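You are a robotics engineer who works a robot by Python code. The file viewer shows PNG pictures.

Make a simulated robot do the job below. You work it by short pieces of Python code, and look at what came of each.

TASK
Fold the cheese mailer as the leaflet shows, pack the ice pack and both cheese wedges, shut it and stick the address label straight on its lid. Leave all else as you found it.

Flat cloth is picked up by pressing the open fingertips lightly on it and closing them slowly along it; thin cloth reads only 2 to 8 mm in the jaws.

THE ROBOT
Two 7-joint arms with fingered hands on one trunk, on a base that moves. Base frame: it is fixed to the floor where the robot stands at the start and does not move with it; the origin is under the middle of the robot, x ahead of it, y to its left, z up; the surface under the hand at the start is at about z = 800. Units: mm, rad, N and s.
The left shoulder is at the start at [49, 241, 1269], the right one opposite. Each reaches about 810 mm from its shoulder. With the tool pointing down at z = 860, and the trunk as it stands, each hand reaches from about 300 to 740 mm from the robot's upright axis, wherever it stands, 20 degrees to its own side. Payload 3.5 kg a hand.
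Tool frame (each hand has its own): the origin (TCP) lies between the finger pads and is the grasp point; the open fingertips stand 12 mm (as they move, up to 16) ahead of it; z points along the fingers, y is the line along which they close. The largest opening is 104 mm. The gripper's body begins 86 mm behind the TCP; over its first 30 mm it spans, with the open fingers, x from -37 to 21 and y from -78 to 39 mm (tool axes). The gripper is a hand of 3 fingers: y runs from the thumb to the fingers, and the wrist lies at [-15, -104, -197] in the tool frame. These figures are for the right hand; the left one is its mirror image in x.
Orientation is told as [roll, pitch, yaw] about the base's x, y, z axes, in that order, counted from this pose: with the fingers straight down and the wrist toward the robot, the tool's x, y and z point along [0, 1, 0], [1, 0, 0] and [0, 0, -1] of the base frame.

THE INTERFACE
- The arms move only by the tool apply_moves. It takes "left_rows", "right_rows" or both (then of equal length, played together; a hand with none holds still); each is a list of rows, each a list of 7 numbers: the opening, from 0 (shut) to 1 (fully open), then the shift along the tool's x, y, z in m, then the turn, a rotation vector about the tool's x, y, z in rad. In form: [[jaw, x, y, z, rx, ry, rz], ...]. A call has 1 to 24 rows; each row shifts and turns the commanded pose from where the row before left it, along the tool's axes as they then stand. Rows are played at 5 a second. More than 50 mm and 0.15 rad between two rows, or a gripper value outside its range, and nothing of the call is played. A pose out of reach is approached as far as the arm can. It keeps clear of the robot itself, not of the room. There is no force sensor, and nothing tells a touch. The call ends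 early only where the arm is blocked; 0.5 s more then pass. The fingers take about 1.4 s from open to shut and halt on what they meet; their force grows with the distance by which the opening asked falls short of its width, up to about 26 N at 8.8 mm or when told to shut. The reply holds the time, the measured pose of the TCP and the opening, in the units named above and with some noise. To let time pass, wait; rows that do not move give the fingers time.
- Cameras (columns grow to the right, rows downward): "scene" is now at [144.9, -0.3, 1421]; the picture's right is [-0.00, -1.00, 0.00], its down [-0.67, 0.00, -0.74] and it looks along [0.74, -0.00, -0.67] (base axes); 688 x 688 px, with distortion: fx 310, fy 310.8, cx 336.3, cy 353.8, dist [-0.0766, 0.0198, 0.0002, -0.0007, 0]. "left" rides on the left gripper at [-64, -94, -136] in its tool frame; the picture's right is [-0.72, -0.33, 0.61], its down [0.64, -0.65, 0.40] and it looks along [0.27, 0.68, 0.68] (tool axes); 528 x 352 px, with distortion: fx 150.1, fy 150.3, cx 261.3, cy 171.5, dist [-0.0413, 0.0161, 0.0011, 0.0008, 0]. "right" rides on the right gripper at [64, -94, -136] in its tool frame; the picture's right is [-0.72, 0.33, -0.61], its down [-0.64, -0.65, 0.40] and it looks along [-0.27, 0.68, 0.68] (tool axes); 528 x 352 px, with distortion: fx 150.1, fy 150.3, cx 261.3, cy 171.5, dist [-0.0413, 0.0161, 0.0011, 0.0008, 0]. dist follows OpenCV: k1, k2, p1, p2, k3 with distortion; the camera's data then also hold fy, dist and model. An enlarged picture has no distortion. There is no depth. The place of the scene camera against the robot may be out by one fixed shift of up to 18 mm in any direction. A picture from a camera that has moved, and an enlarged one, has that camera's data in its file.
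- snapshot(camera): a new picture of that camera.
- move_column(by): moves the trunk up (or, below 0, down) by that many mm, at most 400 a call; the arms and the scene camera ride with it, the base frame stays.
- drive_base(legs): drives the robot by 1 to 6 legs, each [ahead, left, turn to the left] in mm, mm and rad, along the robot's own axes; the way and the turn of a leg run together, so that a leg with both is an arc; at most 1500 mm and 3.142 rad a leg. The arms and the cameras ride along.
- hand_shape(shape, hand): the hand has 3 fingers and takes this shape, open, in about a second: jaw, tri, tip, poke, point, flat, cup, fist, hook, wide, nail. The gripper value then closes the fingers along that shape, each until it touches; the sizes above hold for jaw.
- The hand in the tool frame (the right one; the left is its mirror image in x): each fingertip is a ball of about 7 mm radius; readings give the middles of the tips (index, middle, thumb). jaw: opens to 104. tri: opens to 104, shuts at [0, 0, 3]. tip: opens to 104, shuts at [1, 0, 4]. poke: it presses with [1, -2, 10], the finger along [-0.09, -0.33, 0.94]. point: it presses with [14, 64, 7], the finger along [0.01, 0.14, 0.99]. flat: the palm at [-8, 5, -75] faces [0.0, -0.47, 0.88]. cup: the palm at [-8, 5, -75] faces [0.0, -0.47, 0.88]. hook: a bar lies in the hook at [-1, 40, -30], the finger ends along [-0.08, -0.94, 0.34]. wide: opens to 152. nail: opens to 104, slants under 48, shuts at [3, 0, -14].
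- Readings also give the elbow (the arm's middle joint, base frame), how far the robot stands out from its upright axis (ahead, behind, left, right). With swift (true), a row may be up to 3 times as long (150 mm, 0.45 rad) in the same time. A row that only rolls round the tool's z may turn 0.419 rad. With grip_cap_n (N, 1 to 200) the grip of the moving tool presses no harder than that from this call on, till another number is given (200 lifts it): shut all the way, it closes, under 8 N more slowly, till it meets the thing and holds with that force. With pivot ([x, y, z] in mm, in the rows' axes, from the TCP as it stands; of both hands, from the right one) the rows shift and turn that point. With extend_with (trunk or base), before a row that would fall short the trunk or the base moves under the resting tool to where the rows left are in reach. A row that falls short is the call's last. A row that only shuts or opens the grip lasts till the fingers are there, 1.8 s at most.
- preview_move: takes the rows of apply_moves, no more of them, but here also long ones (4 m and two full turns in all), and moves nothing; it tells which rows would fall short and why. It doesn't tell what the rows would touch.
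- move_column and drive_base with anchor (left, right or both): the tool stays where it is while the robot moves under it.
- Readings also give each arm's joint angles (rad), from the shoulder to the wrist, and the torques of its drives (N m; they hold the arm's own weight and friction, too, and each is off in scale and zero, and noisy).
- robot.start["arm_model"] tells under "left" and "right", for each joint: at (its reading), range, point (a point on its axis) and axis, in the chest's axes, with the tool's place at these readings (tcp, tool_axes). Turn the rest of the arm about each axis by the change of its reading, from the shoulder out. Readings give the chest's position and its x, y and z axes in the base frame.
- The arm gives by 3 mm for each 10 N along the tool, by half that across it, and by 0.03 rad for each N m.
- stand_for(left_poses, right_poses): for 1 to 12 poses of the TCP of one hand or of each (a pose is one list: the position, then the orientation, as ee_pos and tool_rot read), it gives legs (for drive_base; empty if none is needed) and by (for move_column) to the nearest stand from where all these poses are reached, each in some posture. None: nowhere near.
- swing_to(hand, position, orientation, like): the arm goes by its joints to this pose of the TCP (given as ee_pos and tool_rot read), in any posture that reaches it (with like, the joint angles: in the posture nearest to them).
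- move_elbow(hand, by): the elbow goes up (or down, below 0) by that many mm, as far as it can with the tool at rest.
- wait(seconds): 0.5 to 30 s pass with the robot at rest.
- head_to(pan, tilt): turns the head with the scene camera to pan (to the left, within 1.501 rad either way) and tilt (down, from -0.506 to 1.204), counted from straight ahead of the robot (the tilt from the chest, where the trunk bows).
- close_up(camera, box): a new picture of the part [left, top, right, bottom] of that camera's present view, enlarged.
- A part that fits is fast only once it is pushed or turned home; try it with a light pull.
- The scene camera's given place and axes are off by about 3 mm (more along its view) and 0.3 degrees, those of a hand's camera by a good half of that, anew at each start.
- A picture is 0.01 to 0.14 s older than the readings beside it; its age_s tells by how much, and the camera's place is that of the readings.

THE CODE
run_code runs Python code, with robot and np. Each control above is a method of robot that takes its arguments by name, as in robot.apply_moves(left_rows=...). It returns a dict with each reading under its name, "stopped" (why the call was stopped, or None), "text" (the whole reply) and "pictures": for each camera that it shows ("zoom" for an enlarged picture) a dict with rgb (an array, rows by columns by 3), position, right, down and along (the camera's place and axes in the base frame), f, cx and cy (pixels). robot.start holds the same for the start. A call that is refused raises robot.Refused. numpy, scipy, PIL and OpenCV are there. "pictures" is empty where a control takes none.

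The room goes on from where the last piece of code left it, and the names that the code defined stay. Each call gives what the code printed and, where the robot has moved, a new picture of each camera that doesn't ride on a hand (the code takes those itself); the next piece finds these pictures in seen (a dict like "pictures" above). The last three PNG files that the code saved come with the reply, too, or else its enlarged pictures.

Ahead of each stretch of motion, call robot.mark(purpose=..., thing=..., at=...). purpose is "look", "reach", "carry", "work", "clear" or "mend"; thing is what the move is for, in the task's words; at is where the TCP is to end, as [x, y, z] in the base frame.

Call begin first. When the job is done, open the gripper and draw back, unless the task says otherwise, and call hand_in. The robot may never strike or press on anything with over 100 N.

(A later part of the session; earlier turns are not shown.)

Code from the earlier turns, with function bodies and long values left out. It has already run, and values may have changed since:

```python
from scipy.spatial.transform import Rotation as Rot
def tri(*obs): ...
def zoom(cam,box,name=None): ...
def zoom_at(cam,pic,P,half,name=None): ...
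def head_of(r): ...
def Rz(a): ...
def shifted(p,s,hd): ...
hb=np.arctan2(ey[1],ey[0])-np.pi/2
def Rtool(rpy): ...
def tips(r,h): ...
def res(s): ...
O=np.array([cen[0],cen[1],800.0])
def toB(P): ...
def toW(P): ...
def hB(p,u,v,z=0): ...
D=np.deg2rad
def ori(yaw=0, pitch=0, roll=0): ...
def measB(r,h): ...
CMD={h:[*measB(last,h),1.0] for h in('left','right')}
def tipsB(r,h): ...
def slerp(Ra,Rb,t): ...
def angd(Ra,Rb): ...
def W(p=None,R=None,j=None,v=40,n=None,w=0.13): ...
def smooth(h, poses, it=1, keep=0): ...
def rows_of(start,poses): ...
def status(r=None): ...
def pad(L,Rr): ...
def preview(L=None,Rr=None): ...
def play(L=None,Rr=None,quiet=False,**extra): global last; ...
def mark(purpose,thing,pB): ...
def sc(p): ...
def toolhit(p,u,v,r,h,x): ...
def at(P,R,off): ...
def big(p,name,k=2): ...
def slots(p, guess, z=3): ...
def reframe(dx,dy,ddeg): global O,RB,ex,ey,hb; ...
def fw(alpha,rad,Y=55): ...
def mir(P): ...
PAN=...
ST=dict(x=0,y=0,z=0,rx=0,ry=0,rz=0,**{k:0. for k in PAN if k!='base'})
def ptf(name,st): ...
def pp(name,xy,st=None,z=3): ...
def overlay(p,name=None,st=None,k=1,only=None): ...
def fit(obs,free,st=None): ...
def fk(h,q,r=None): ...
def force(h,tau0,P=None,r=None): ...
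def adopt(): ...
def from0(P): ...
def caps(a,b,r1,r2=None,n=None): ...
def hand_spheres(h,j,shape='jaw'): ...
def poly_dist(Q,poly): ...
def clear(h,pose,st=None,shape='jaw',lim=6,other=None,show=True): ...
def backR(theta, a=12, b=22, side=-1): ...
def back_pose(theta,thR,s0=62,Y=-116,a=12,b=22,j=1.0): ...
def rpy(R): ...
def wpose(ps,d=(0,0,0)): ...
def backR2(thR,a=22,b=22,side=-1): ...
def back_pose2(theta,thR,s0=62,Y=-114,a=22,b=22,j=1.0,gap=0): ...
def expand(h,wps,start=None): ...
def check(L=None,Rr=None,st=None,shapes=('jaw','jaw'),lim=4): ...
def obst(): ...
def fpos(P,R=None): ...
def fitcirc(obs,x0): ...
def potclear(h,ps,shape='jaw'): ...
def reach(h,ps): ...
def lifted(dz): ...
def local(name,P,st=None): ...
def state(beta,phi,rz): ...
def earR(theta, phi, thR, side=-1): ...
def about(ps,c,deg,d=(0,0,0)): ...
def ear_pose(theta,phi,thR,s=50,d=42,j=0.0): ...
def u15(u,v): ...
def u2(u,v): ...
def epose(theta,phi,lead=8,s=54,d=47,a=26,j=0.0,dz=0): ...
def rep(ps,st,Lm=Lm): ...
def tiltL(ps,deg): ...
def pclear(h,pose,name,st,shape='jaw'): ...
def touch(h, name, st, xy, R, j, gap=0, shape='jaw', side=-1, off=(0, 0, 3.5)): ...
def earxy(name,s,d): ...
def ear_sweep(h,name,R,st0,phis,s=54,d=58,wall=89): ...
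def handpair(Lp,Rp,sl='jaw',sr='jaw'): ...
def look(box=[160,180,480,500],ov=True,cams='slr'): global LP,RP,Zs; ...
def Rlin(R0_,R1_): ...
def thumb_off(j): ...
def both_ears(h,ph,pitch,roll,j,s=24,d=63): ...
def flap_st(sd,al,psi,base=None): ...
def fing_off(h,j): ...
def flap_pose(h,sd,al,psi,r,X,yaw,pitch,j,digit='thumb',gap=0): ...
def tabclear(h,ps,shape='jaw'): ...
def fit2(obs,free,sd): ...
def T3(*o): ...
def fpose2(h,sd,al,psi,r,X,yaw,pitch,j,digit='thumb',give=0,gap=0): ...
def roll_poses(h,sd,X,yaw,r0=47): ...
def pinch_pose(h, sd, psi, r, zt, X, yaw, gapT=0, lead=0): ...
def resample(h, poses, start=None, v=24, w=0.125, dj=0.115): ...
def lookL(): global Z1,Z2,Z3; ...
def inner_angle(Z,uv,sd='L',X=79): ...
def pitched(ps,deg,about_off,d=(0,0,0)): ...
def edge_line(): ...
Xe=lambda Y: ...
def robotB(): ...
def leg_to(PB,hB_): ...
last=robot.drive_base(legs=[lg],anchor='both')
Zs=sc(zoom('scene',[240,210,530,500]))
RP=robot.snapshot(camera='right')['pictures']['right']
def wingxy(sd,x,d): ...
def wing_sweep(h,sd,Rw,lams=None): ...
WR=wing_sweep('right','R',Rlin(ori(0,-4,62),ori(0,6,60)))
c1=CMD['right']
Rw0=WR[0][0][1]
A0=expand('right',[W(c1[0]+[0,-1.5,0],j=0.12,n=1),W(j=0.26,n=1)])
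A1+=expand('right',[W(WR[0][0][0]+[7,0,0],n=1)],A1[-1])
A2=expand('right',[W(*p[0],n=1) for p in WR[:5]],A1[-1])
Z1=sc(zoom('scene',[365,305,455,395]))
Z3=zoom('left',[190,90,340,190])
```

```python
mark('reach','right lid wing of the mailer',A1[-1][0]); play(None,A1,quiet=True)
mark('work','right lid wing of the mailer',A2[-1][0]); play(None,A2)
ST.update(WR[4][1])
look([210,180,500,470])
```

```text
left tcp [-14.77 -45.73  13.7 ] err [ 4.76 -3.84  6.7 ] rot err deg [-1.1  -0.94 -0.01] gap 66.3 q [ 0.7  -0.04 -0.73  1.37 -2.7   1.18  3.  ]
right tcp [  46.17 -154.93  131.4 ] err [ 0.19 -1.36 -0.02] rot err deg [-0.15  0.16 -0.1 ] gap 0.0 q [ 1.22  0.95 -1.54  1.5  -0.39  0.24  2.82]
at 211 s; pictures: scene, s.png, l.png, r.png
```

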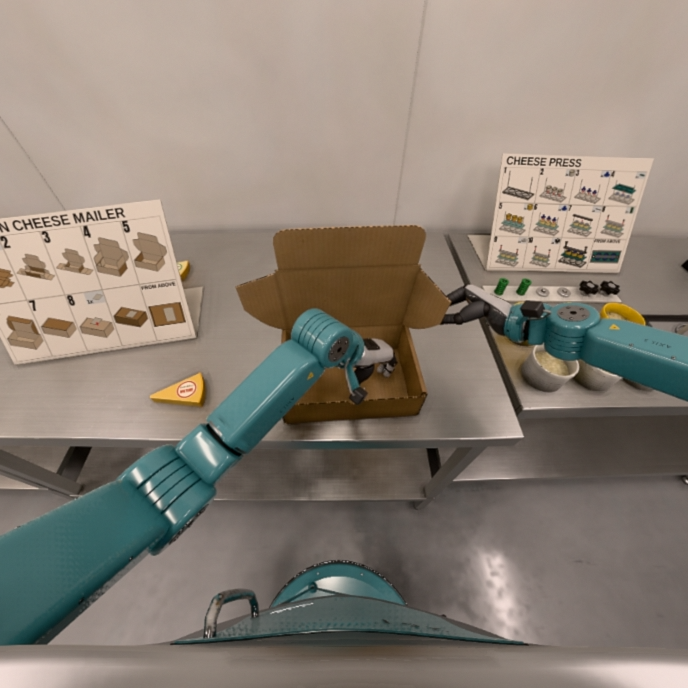

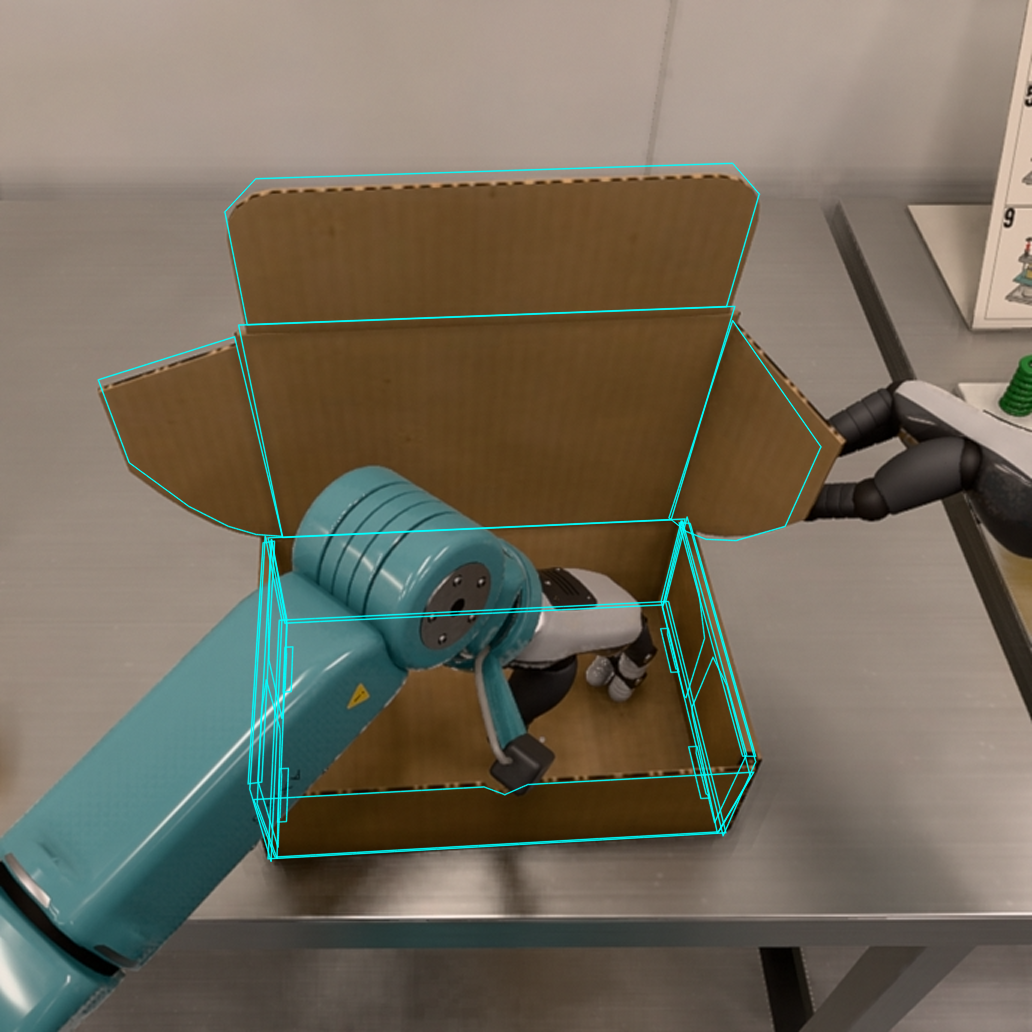

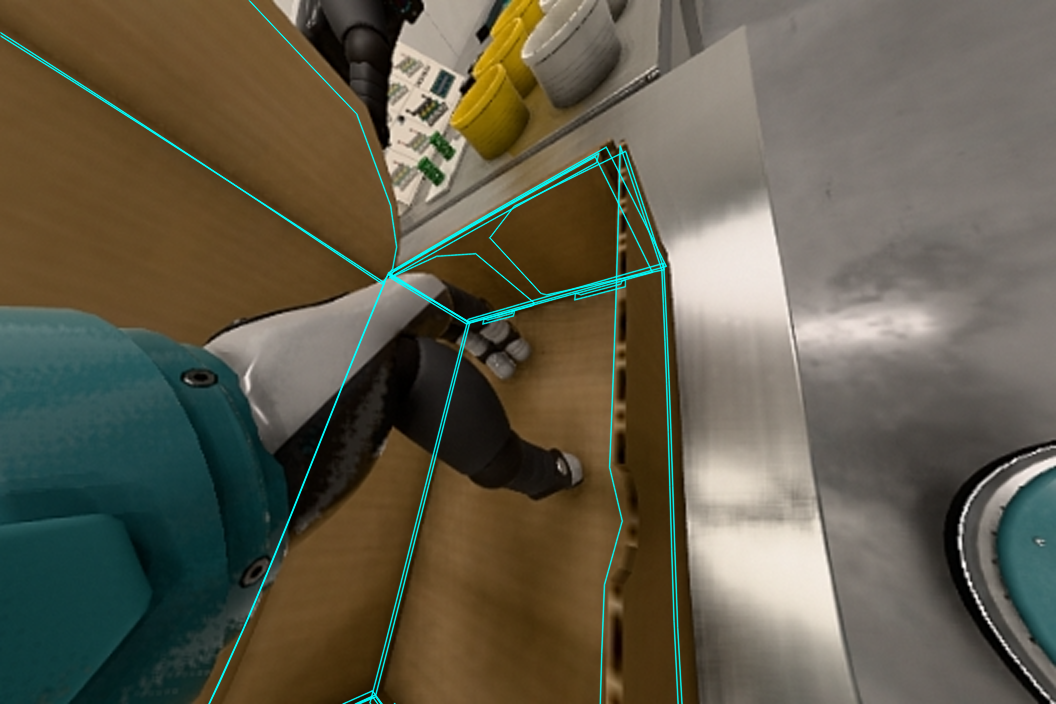

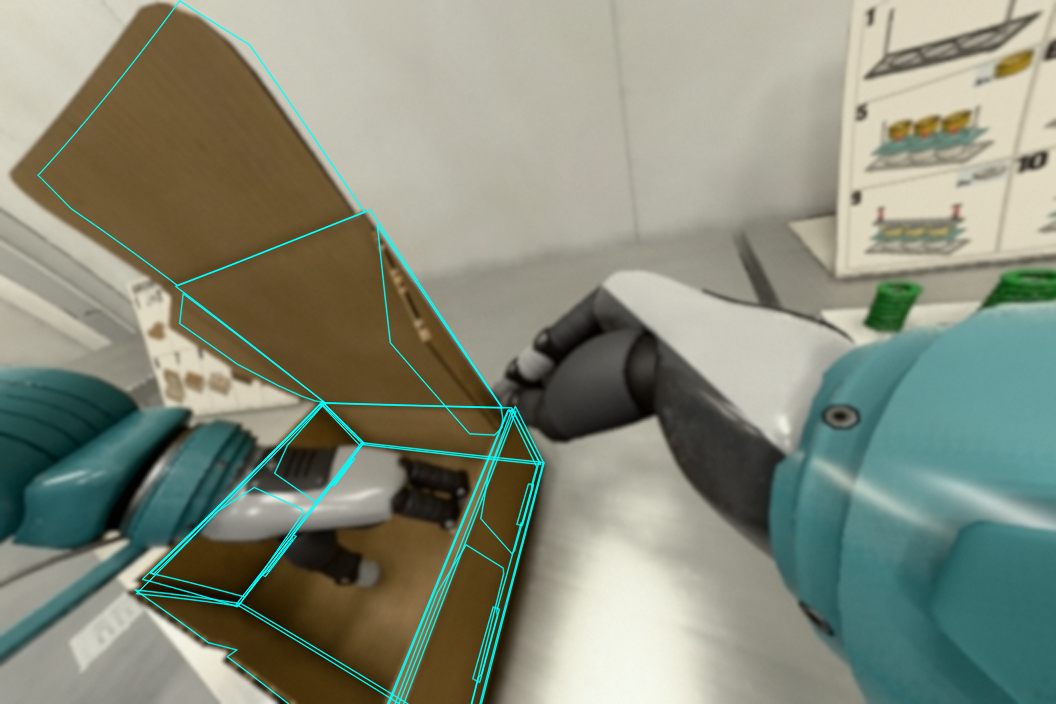

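```python
print(PAN['wingR'][2]); print(PAN['tuck'][2]); print(PAN['lid'][2]); print(PAN['wingL'][2])
print(tipsB(last,'right'))
print({k:(v[0],v[1]) for k,v in PAN.items() if k in ('lid','tuck','wingR','wingL','back')})
```

```text
[(168, -117), (171, -132), (180, -147), (200, -166), (239, -190), (300, -190), (324, -120)]
[(331, -113), (392, -113), (407, -98), (407, 98), (392, 113), (331, 113)]
[(167, -117), (331, -117), (331, 117), (167, 117)]
[(168, 117), (171, 132), (180, 147), (200, 166), (239, 190), (300, 190), (324, 120)]
[[  49.64 -148.08  135.55]
 [  47.05 -156.62  121.66]
 [  44.64 -154.23  130.2 ]]
{'back': ('base', ((85, 0), (0, -1))), 'lid': ('back', ((167, 0), (0, -1))), 'tuck': ('lid', ((331, 0), (0, -1))), 'wingL': ('lid', ((0, 117), (1, 0))), 'wingR': ('lid', ((0, -117), (-1, 0)))}
at 211 s; pictures: none, as the robot has not moved
```

```python
obs=[(Zs,u15(844,441),'wingR',(300,-190)),(Zs,u15(100,391),'wingL',(300,190)),(Zs,u15(738,312),'lid',(331,-117)),(Zs,u15(236,333),'lid',(331,117)),(Zs,u15(812,518),'wingR',(239,-190))]
fit(obs,['lid','wingR'])
print(ST['back'])
fit([(Zs,u15(736,177),'tuck',(407,-98)),(Zs,u15(256,191),'tuck',(407,98))],['tuck'])
overlay(Zs,'s.png',k=1.5); overlay(RP,'r.png',k=2)
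for p,st in WR[4:]:
    print(np.round(p[0],1), round(st['wingR']), round(st['back']+st['lid'],1)); clear('right',p,st,'jaw',6,[*CMD['left'],'jaw']); clear('left',CMD['left'],st,'jaw',10)
```

```text
{'lid': 8.3, 'wingR': 46.1} res [0.99 2.24 1.72 1.01 2.64]
90
{'tuck': -0.8} res [0.41 0.66]
[  46.  -153.6  131.4] 60 96
{'ttip-wingR': 0.0, 'thumb-wingR': 4.1, 'itip-wingR': 5.4, 'hands': 83.7}
{'mtip-base': -7.0, 'itip-base': -7.0, 'mtip-table': -5.1, 'ttip-base': -4.7, 'itip-table': -4.6, 'index-base': -2.1, 'middle-base': -2.1, 'ttip-table': -1.7, 'thumb-base': 0.8, 'index-table': 0.9, 'middle-table': 0.9, 'thumb-table': 3.8}
[  37.7 -137.8  132.1] 80 94
{'ttip-wingR': 0.0, 'itip-wingR': 0.5, 'thumb-wingR': 4.6, 'index-wingR': 5.8, 'hands': 68.0}
{'mtip-base': -7.0, 'itip-base': -7.0, 'mtip-table': -5.1, 'ttip-base': -4.7, 'itip-table': -4.6, 'index-base': -2.1, 'middle-base': -2.1, 'ttip-table': -1.7, 'thumb-base': 0.8, 'index-table': 0.9, 'middle-table': 0.9, 'thumb-table': 3.8}
[  37.8 -125.4  134.4] 98 91.0
{'itip-wingR': 0.0, 'ttip-wingR': 4.3, 'index-wingR': 4.7, 'hands': 60.2}
{'mtip-base': -7.0, 'itip-base': -7.0, 'mtip-table': -5.1, 'ttip-base': -4.7, 'itip-table': -4.6, 'index-base': -2.1, 'middle-base': -2.1, 'ttip-table': -1.7, 'thumb-base': 0.8, 'index-table': 0.9, 'middle-table': 0.9, 'thumb-table': 3.8}
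[  42.2 -113.7  136.8] 114 88.0
{'itip-wingR': 0.0, 'index-wingR': 3.8, 'hands': 54.7}
{'mtip-base': -7.0, 'itip-base': -7.0, 'mtip-table': -5.1, 'ttip-base': -4.7, 'itip-table': -4.6, 'index-base': -2.1, 'middle-base': -2.1, 'ttip-table': -1.7, 'thumb-base': 0.8, 'index-table': 0.9, 'middle-table': 0.9, 'thumb-table': 3.8}
[  47.9 -101.8  138.1] 130 86.0
{'itip-wingR': 0.0, 'index-wingR': 2.7, 'mtip-wingR': 5.5, 'hands': 50.9}
{'mtip-base': -7.0, 'itip-base': -7.0, 'mtip-table': -5.1, 'ttip-base': -4.7, 'itip-table': -4.6, 'index-base': -2.1, 'middle-base': -2.1, 'ttip-table': -1.7, 'thumb-base': 0.8, 'index-table': 0.9, 'middle-table': 0.9, 'thumb-table': 3.8}
at 211 s; pictures: s.png, r.png
```

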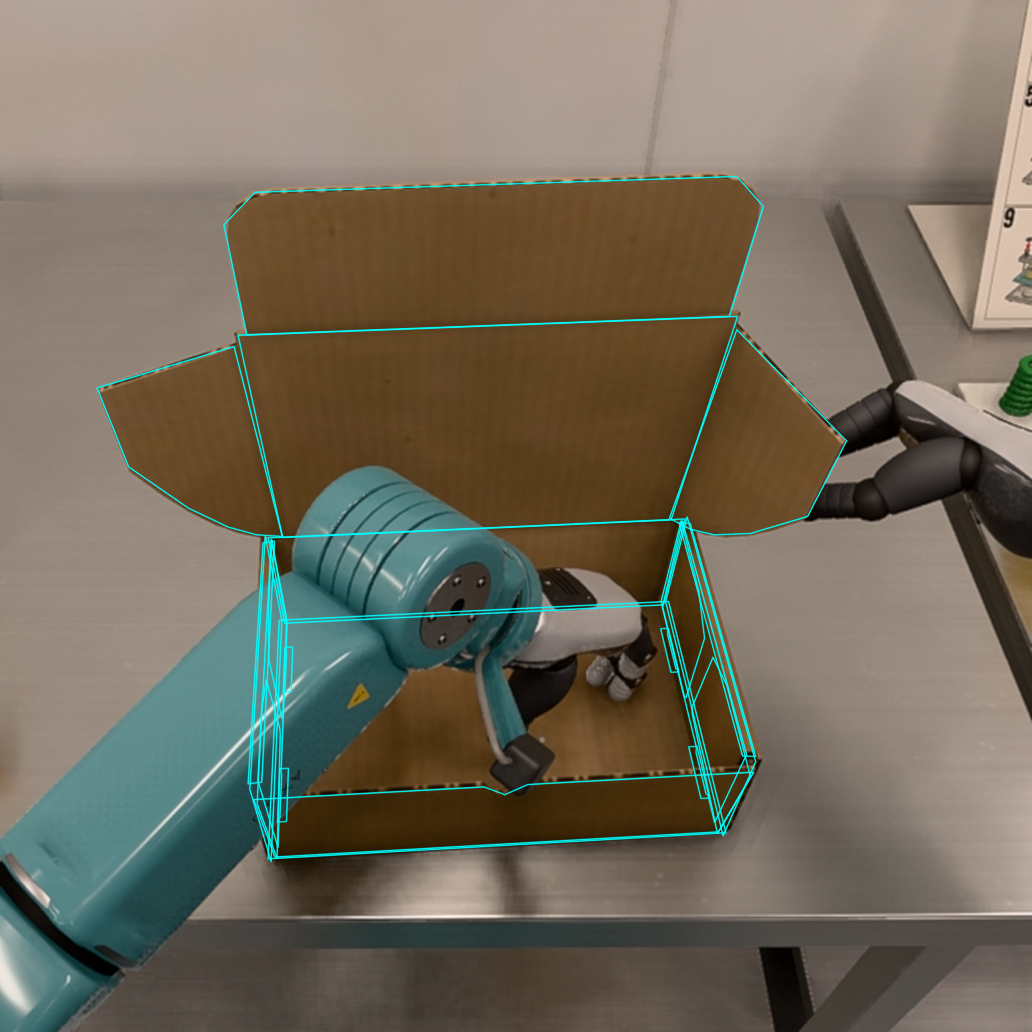

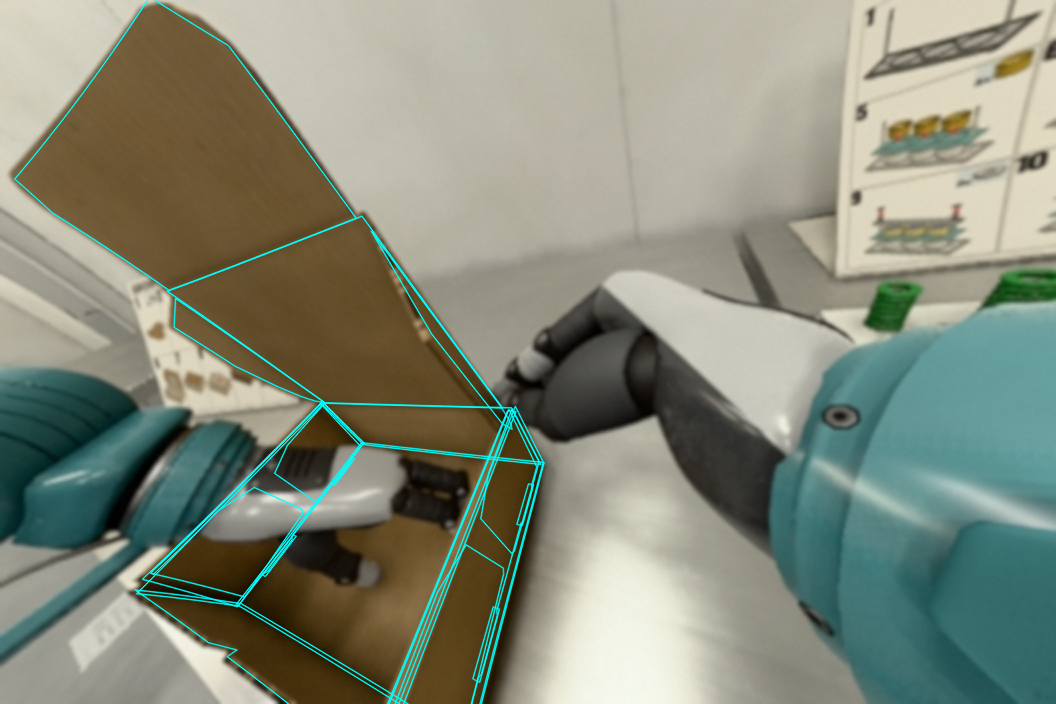

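```python
A3=resample('right',[p for p,_ in WR[5:]],v=16)
print(preview(None,A3)[:200])
mark('work','right lid wing of the mailer',A3[-1][0]); play(None,A3)
print(tipsB(last,'right'))
ST.update(WR[-1][1]); ST['wingR']=120
look([210,180,500,470])
```

```text
4 rows: every row is in reach
right fingertips at the last pose, as now bent (base frame): [[851.0, -869.0, 942.0], [853.0, -878.0, 928.0], [848.0, -876.0, 936.0]]
every row is in reach
right fingertips at the last pose, as now bent (base frame): [[851.0, -869.0, 942.0], [853.0, -878.0, 928.0], [848.0, -876.0, 936.0]]
left tcp [-14.32 -44.51  14.7 ] err [ 5.21 -2.61  7.7 ] rot err deg [-1.16 -1.05 -0.01] gap 68.8 q [ 0.69 -0.03 -0.73  1.38 -2.7   1.19  3.  ]
right tcp [  46.02 -105.93  139.3 ] err [-1.88 -4.13  1.18] rot err deg [ 0.12 -0.17  0.08] gap 0.0 q [ 1.29  0.89 -1.65  1.62 -0.37  0.02  2.84]
[[  49.86  -98.98  142.93]
 [  47.1  -107.69  129.59]
 [  45.48 -104.44  136.94]]
at 214 s; pictures: scene, s.png, l.png, r.png
```

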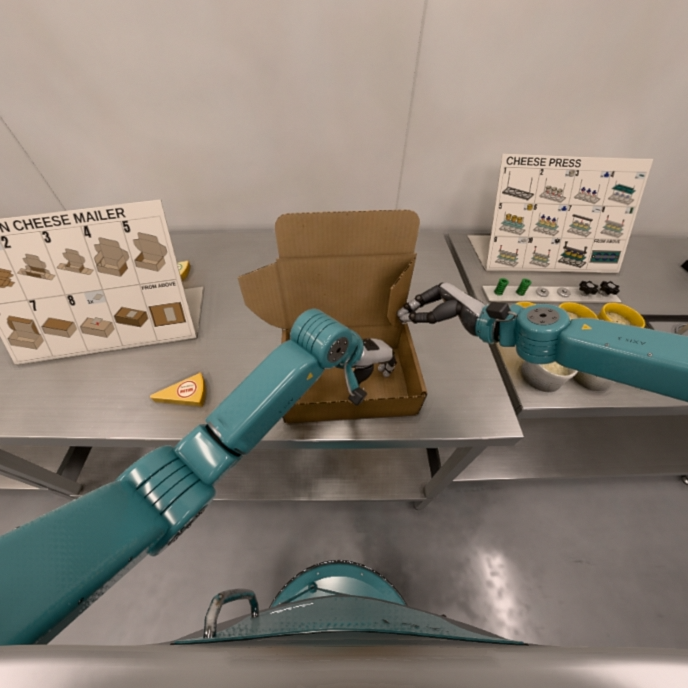

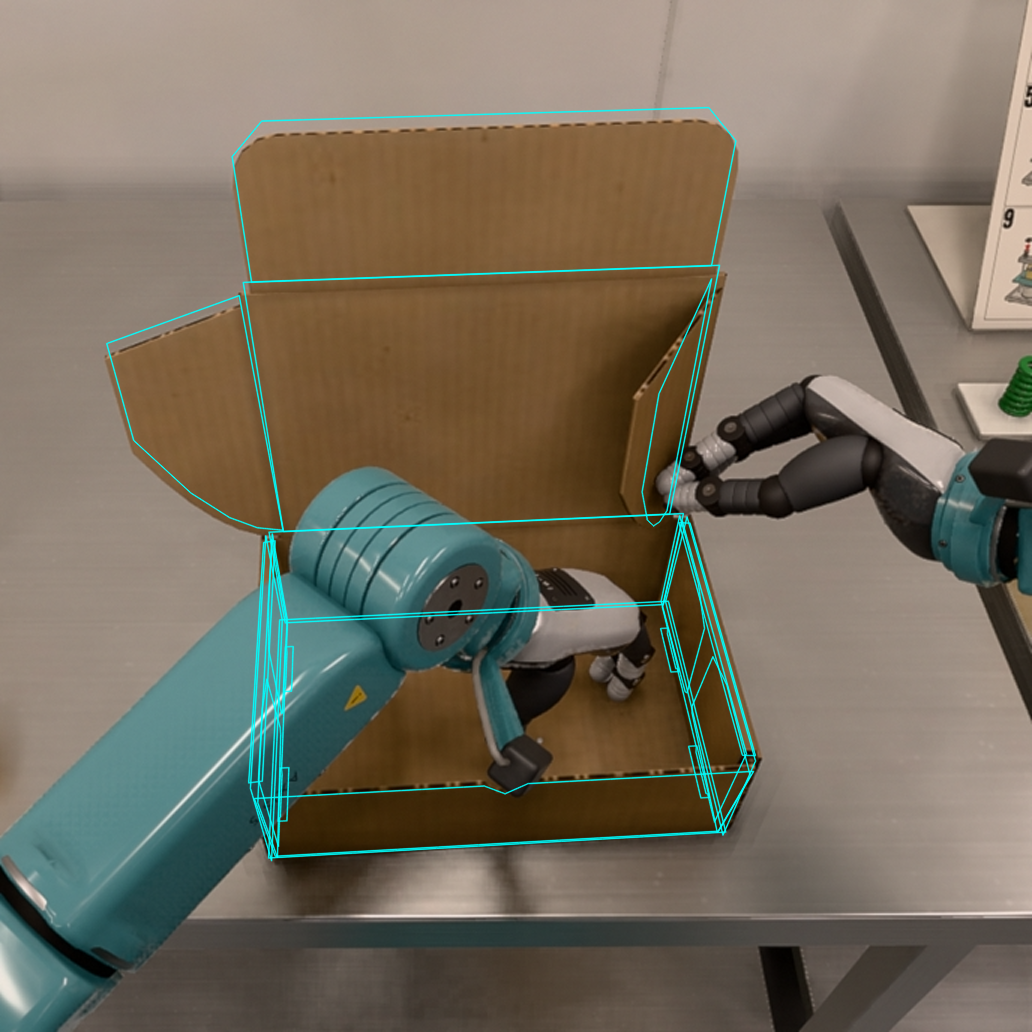

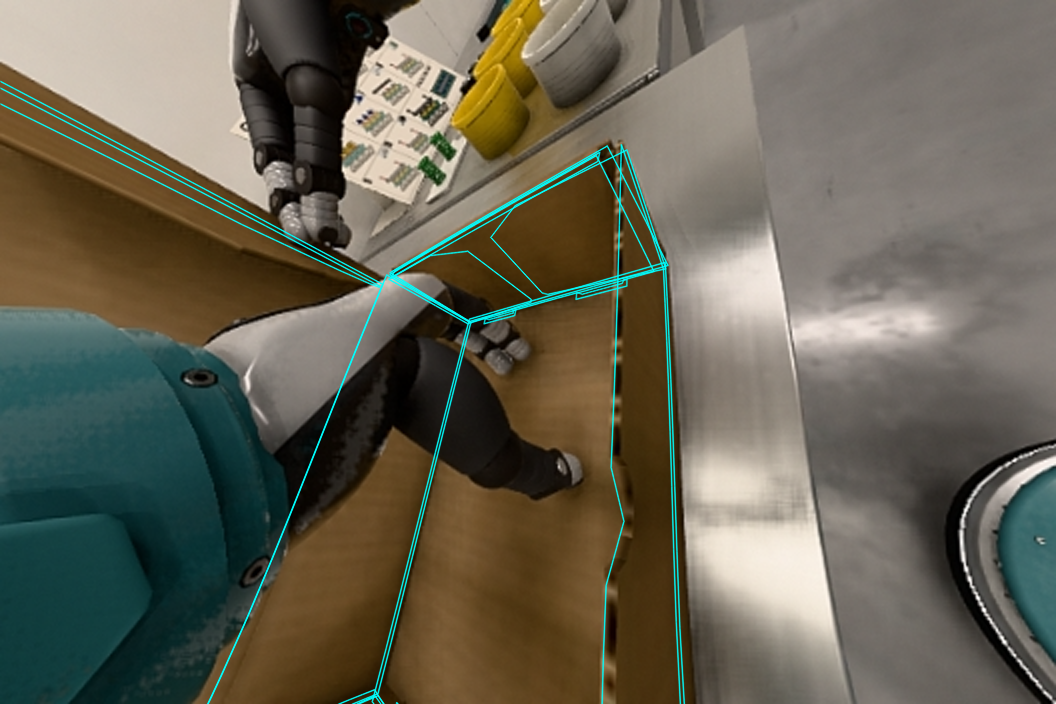

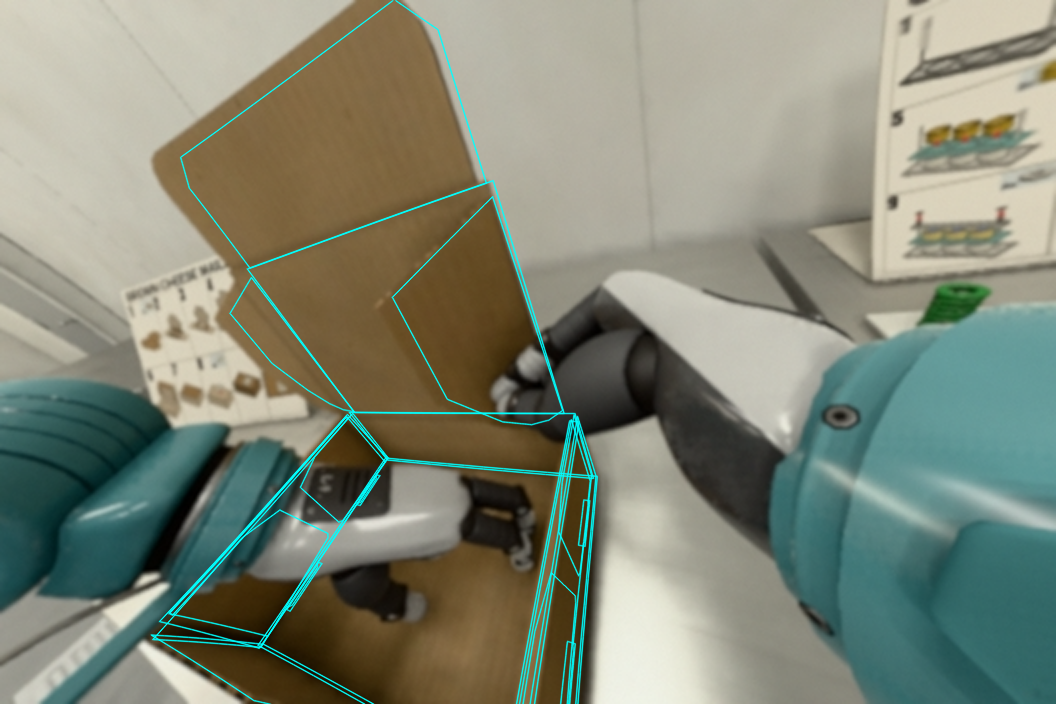

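```python
obs=[(Zs,u15(635,401),'wingR',(300,-190)),(Zs,u15(107,358),'wingL',(300,190)),(Zs,u15(725,273),'lid',(331,-117)),(Zs,u15(243,292),'lid',(331,117)),(Zs,u15(621,492),'wingR',(239,-190)),(RP,u2(377,306),'wingR',(300,-190)),(Zs,u15(712,121),'tuck',(407,-98)),(Zs,u15(262,135),'tuck',(407,98))]
fit(obs,['lid','wingR','tuck','x','y','rz'])
overlay(Zs,'s.png',k=1.5); overlay(RP,'r.png',k=2)
```

```text
{'lid': 1.5, 'wingR': 131.0, 'tuck': -0.9, 'x': -3.3, 'y': -1.2, 'rz': 0.4} res [1.19 1.65 1.13 1.37 0.51 0.62 1.59 0.51]
at 214 s; pictures: s.png, r.png
```

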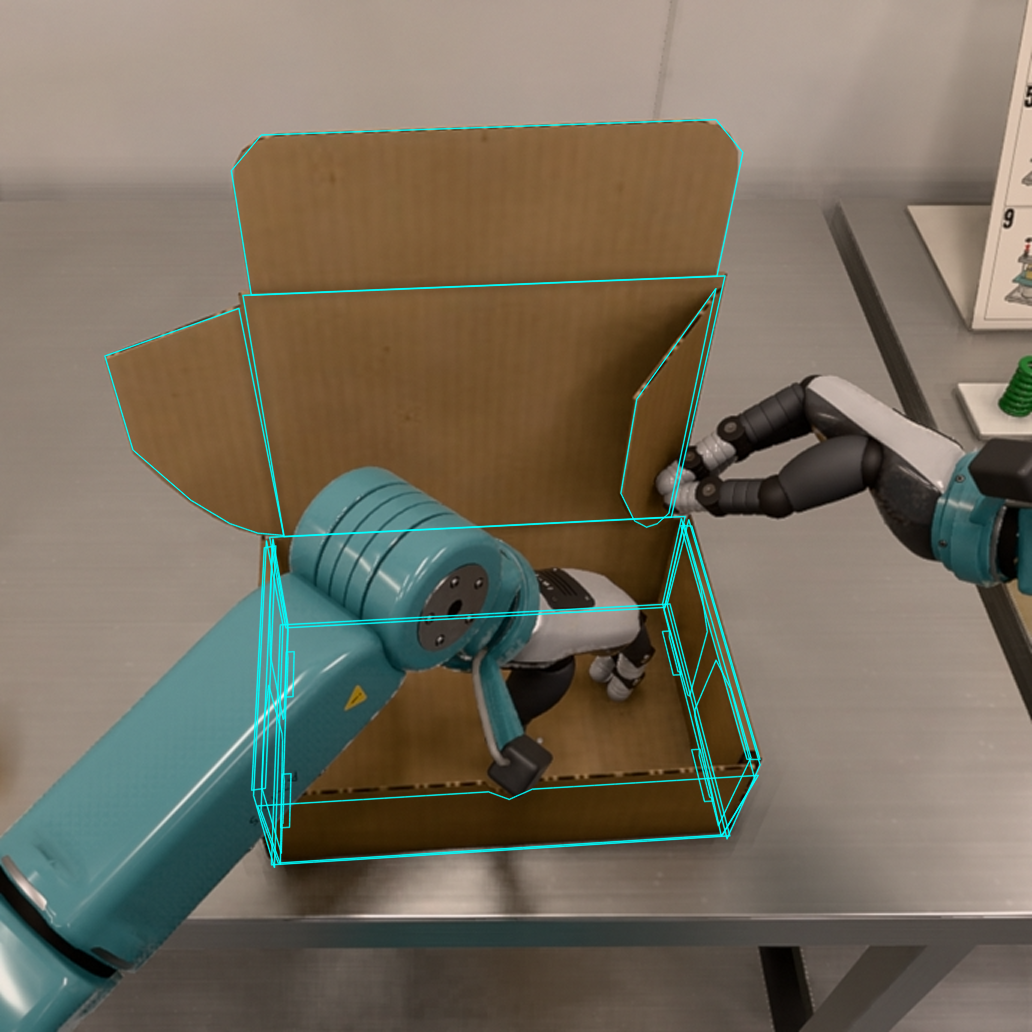

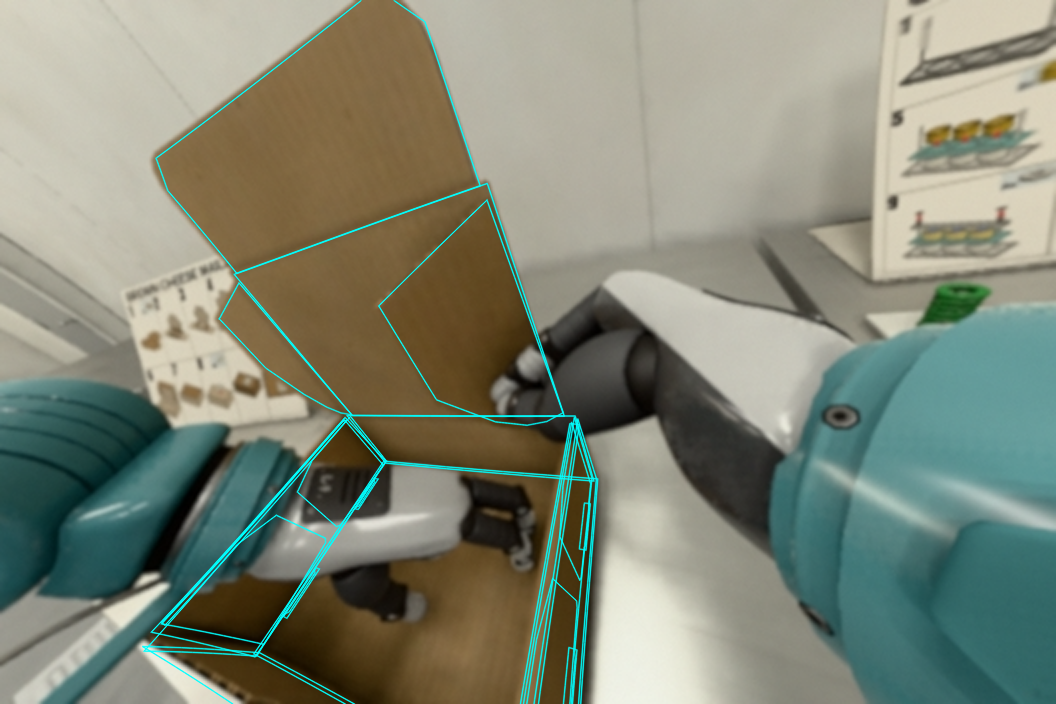

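```python
ST.update(x=0,y=0,rz=0); fit(obs,['back','lid','wingR','tuck'])
print(O,hb,robotB())
```

```text
{'back': 89.0, 'lid': -0.6, 'wingR': 130.4, 'tuck': -0.4} res [0.83 2.67 1.4  0.95 0.94 0.11 1.25 1.05]
[ 763.43 -802.17  800.  ] 0.42851013980773045 (array([-515.99,   44.27]), np.float64(-0.06551013980773046))
at 214 s; pictures: none, as the robot has not moved
```

```python
S0=dict(ST,back=87,lid=0,wingR=90,tuck=0)
def tuckpose(st,y,r,R,j=0):
    c=pp('tuck',[(331+r,y,1.5)],st); return [c-R@np.array([0,0,3.5]),R,j]
def tuck_arc(y,r,roll0,roll1,p0,p1,amax=105,n=8,lam=0):
    out=[]
    for a in np.linspace(0,amax,n):
        t=a/amax; st=dict(S0,tuck=a,lid=lam*t)
        pit=p0+(p1-p0)*t
        R=Rot.from_euler('y',-D(pit)).as_matrix()@ori(0,0,roll0+(roll1-roll0)*t)
        out.append((tuckpose(st,y,r,R),st))
    return out
for y,r0,p0,p1 in ((-60,0,20,75),(-70,30,15,75),(-80,45,10,75),(-85,60,5,75)):
    T=tuck_arc(y,62,r0,r0,p0,p1)
    print('y',y,'roll',r0,[reach('right',p) for p,_ in T])
    up=T[0][0]; pre=[up[0]-up[1][:,2]*35,up[1],0.3]
    path=resample('right',[[np.array([35,-160,145.]),CMD['right'][1],0],[np.array([45,-165,290.]),slerp(CMD['right'][1],up[1],0.7),0.3],pre,up]+[p for p,_ in T[1:]],v=40)
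    t=preview(None,path)
    check(None,[p for p,_ in T],[s for _,s in T],lim=5)
```

```text
y -60 roll 0 [425, 389, 359, 338, 329, 334, 353, 383]
21 rows: every row is in reach
right fingertips at the last pose, as now bent (base frame): [[822.0, -837.0, 1037.0], [828.0, -852.0, 1036.0], [822.0, -845.0, 1033.0]]
8 rows {'l:hands': (-9.7, 7), 'l:mtip-base': (-7.0, 0), 'l:itip-base': (-7.0, 0), 'r:thumb-tuck': (-6.9, 7), 'l:mtip-table': (-5.1, 0), 'l:ttip-base': (-4.7, 0), 'l:itip-table': (-4.6, 0), 'r:ttip-tuck': (-2.6, 7), 'l:index-base': (-2.1, 0), 'l:middle-base': (-2.1, 0), 'r:mtip-tuck': (-2.0, 7), 'r:itip-tuck': (-1.8, 7), 'l:ttip-table': (-1.7, 0), 'r:index-tuck': (-1.4, 0), 'r:middle-tuck': (-1.0, 0), 'l:thumb-base': (0.8, 0), 'l:index-table': (0.9, 0), 'l:middle-table': (0.9, 0), 'l:thumb-table': (3.8, 0)}
y -70 roll 30 [428, 393, 363, 343, 336, 343, 364, 395]
19 rows: every row is in reach
right fingertips at the last pose, as now bent (base frame): [[824.0, -848.0, 1038.0], [836.0, -858.0, 1034.0], [827.0, -854.0, 1032.0]]
8 rows {'l:mtip-base': (-7.0, 0), 'l:itip-base': (-7.0, 0), 'r:thumb-tuck': (-6.3, 7), 'l:mtip-table': (-5.1, 0), 'l:ttip-base': (-4.7, 0), 'l:itip-table': (-4.6, 0), 'r:mtip-tuck': (-4.5, 7), 'r:ttip-tuck': (-2.5, 7), 'r:itip-tuck': (-2.3, 0), 'l:index-base': (-2.1, 0), 'l:middle-base': (-2.1, 0), 'l:ttip-table': (-1.7, 0), 'r:index-tuck': (-1.4, 0), 'r:middle-tuck': (0.5, 7), 'l:thumb-base': (0.8, 0), 'l:index-table': (0.9, 0), 'l:middle-table': (0.9, 0), 'l:thumb-table': (3.8, 0), 'l:hands': (49.5, 7)}
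y -80 roll 45 [447, 414, 389, 372, 368, 377, 398, 429]
20 rows: every row is in reach
right fingertips at the last pose, as now bent (base frame): [[827.0, -858.0, 1038.0], [841.0, -865.0, 1034.0], [832.0, -863.0, 1033.0]]
8 rows {'l:mtip-base': (-7.0, 0), 'l:itip-base': (-7.0, 0), 'r:thumb-tuck': (-6.5, 7), 'r:mtip-tuck': (-5.5, 7), 'l:mtip-table': (-5.1, 0), 'l:ttip-base': (-4.7, 0), 'l:itip-table': (-4.6, 0), 'r:ttip-tuck': (-2.4, 7), 'l:index-base': (-2.1, 0), 'l:middle-base': (-2.1, 0), 'r:itip-tuck': (-2.1, 0), 'l:ttip-table': (-1.7, 0), 'r:middle-tuck': (-0.9, 7), 'r:index-tuck': (-0.6, 0), 'l:thumb-base': (0.8, 0), 'l:index-table': (0.9, 0), 'l:middle-table': (0.9, 0), 'l:thumb-table': (3.8, 0), 'l:hands': (96.5, 7)}
y -85 roll 60 [465, 439, 420, 410, 411, 422, 444, 474]
20 rows: every row is in reach
right fingertips at the last pose, as now bent (base frame): [[829.0, -865.0, 1038.0], [844.0, -868.0, 1033.0], [834.0, -868.0, 1032.0]]
8 rows {'l:mtip-base': (-7.0, 0), 'l:itip-base': (-7.0, 0), 'r:mtip-tuck': (-6.3, 7), 'l:mtip-table': (-5.1, 0), 'r:thumb-tuck': (-5.1, 7), 'l:ttip-base': (-4.7, 0), 'l:itip-table': (-4.6, 0), 'r:ttip-tuck': (-2.3, 7), 'r:middle-tuck': (-2.2, 7), 'l:index-base': (-2.1, 0), 'l:middle-base': (-2.1, 0), 'r:itip-tuck': (-1.8, 0), 'l:ttip-table': (-1.7, 0), 'r:thumb-wingR': (-0.6, 7), 'r:index-tuck': (0.3, 0), 'l:thumb-base': (0.8, 0), 'l:index-table': (0.9, 0), 'l:middle-table': (0.9, 0), 'l:thumb-table': (3.8, 0), 'l:hands': (109.5, 7)}
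at 217 s; pictures: scene
```

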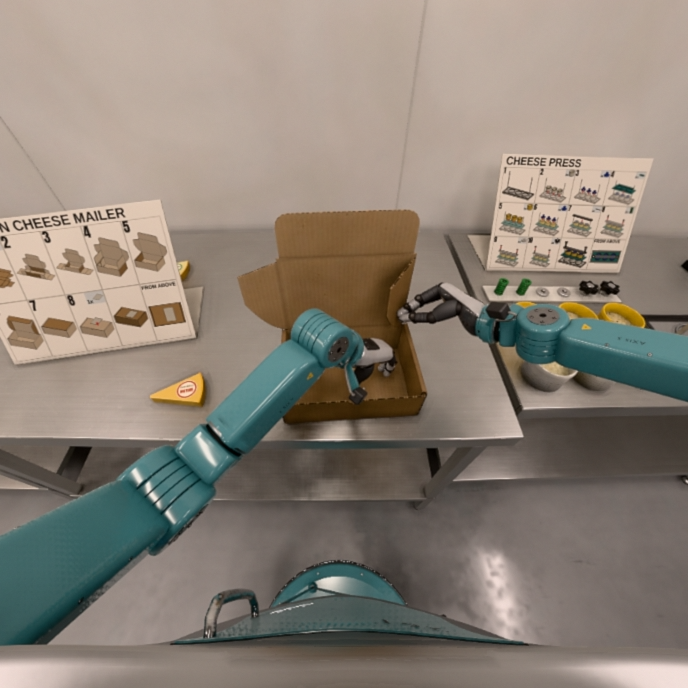

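```python
S0=dict(ST,back=88,lid=-0.5,wingR=90,tuck=0)
T=tuck_arc(-68,61,30,30,12,86)
check(None,[p for p,_ in T],[s for _,s in T],lim=5)
up=T[0][0]; R0=CMD['right'][1]; p0=CMD['right'][0]
push=[[p0+np.array([2.5,3.5,0]),R0,0]]
pre=[up[0]+np.array([-3,-16,36.]),up[1],0.45]
wp=[[np.array([40,-125,137.]),R0,0],[np.array([36,-152,146.]),R0,0],[np.array([42,-168,200.]),slerp(R0,up[1],0.25),0.15],[np.array([58,-165,290.]),slerp(R0,up[1],0.65),0.4],[np.array([78,-130,350.]),slerp(R0,up[1],0.9),0.45],pre,[up[0],up[1],0.45]]
B=resample('right',wp,start=push[-1],v=30)
sv=CMD['right']; CMD['right']=push[-1]; B=smooth('right',B,1,1); CMD['right']=sv
for p in B: print(np.round(p[0]),round(p[2],2),end=' '); clear('right',p,S0,'jaw',10)
preview(None,push+B)
```

```text
8 rows {'l:mtip-base': (-7.0, 0), 'l:itip-base': (-7.0, 0), 'l:mtip-table': (-5.1, 0), 'l:ttip-base': (-4.7, 0), 'l:itip-table': (-4.6, 0), 'r:thumb-tuck': (-4.6, 7), 'r:mtip-tuck': (-3.1, 7), 'l:index-base': (-2.1, 0), 'l:middle-base': (-2.1, 0), 'r:itip-tuck': (-1.9, 0), 'r:ttip-tuck': (-1.9, 7), 'l:ttip-table': (-1.7, 0), 'r:index-tuck': (-0.7, 0), 'l:thumb-base': (0.8, 0), 'l:index-table': (0.9, 0), 'l:middle-table': (0.9, 0), 'r:middle-tuck': (1.3, 7), 'l:thumb-table': (3.8, 0), 'l:hands': (41.3, 7)}
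[  42. -124.  139.] 0.0 {'itip-wingR': -6.4, 'ttip-wingR': -4.2, 'index-wingR': -1.5, 'thumb-wingR': 0.5, 'mtip-wingR': 1.7, 'middle-wingR': 7.1}
[  38. -146.  150.] 0.0 {}
[  39. -159.  172.] 0.07 {}
[  42. -165.  198.] 0.14 {}
[  47. -167.  225.] 0.22 {}
[  51. -166.  253.] 0.3 {}
[  57. -163.  280.] 0.37 {}
[  63. -155.  305.] 0.41 {}
[  71. -142.  328.] 0.43 {}
[  79. -125.  344.] 0.45 {}
[  86. -103.  346.] 0.45 {}
[ 93. -81. 337.] 0.45 {}
[ 95. -70. 311.] 0.45 {}
14 rows: right hand would fall short: row 9, 10, 11 (row 9: joint 3, 7 at its end (1 is at the shoulder); short by 10.0 mm and 0.035 rad; another posture of the arm reaches the last pose; with extend_with the robot looks for a place from which the rows are in reach)
right fingertips at the last pose, as now bent (base frame): [[880.0, -820.0, 1111.0], [886.0, -833.0, 1104.0], [879.0, -828.0, 1109.0]]
at 219 s; pictures: scene
```

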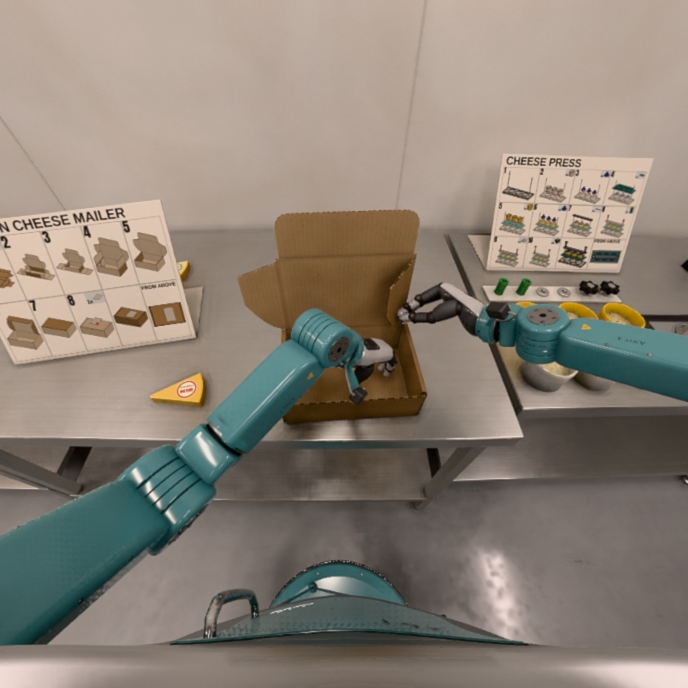

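```python
for p0_,roll,y in ((16,32,-72),(20,30,-70),(16,40,-76)):
    T=tuck_arc(y,61,roll,roll,p0_,86); up=T[0][0]
    wp=[[np.array([40,-125,137.]),R0,0],[np.array([37,-152,146.]),R0,0],[np.array([52,-168,200.]),slerp(R0,up[1],0.35),0.18],[np.array([80,-166,268.]),slerp(R0,up[1],0.8),0.42],[up[0]+np.array([-1,-70,-4]),up[1],0.45],[up[0]+np.array([0,-40,0]),up[1],0.45],[up[0],up[1],0.45]]
    B=resample('right',wp,start=push[-1],v=28)
    sv=CMD['right']; CMD['right']=push[-1]; B=smooth('right',B,1,1); CMD['right']=sv
    check(None,B[1:],S0,lim=14)
    t=preview(None,push+B+[p for p,_ in T[1:]])
    if t.startswith('every'): break
print(p0_,roll,y)
for p in B: print(np.round(p[0]),round(p[2],2),end=' '); clear('right',p,S0,'jaw',14)
```

```text
10 rows {'l:mtip-base': (-7.0, 0), 'l:itip-base': (-7.0, 0), 'l:mtip-table': (-5.1, 0), 'l:ttip-base': (-4.7, 0), 'l:itip-table': (-4.6, 0), 'l:index-base': (-2.1, 0), 'l:middle-base': (-2.1, 0), 'l:ttip-table': (-1.7, 0), 'l:thumb-base': (0.8, 0), 'l:index-table': (0.9, 0), 'l:middle-table': (0.9, 0), 'l:thumb-table': (3.8, 0), 'l:hands': (84.4, 0)}
19 rows: every row is in reach
right fingertips at the last pose, as now bent (base frame): [[821.0, -852.0, 1037.0], [834.0, -861.0, 1034.0], [826.0, -857.0, 1032.0]]
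16 32 -72
[  42. -124.  139.] 0.0 {'itip-wingR': -6.5, 'ttip-wingR': -4.3, 'index-wingR': -1.5, 'thumb-wingR': 0.4, 'mtip-wingR': 1.6, 'middle-wingR': 7.0}
[  40. -146.  150.] 0.0 {}
[  44. -159.  171.] 0.08 {}
[  52. -165.  196.] 0.17 {}
[  61. -167.  222.] 0.26 {}
[  72. -166.  248.] 0.35 {}
[  81. -161.  272.] 0.42 {}
[  89. -148.  294.] 0.44 {}
[  93. -128.  306.] 0.45 {}
[  95. -102.  311.] 0.45 {}
[ 95. -74. 311.] 0.45 {}
at 221 s; pictures: scene
```

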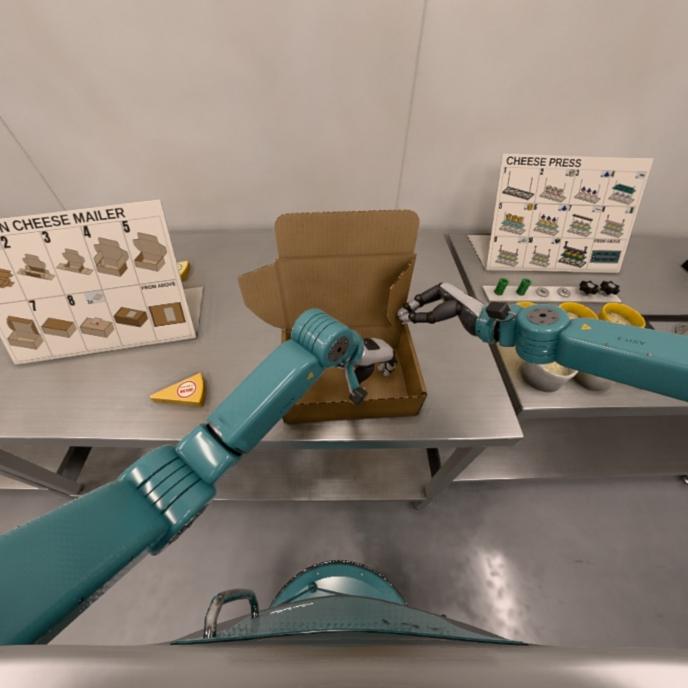

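```python
mark('work','right lid wing of the mailer',push[-1][0]); play(None,push,quiet=True)
mark('reach','tuck flap of the mailer',B[-1][0]); play(None,B)
ST.update(S0)
look([210,160,500,450])
```

```text
left tcp [-13.9  -45.03  15.8 ] err [ 5.63 -3.13  8.8 ] rot err deg [-1.11 -1.22 -0.12] gap 67.8 q [ 0.7  -0.04 -0.73  1.37 -2.7   1.18  3.  ]
right tcp [ 94.79 -75.44 310.  ] err [-0.1  -1.59 -1.17] rot err deg [-0.14 -0.04 -0.13] gap 46.2 q [ 2.38  0.49 -2.48  1.73  0.46 -0.2   2.44]
at 224 s; pictures: scene, s.png, l.png, r.png
```

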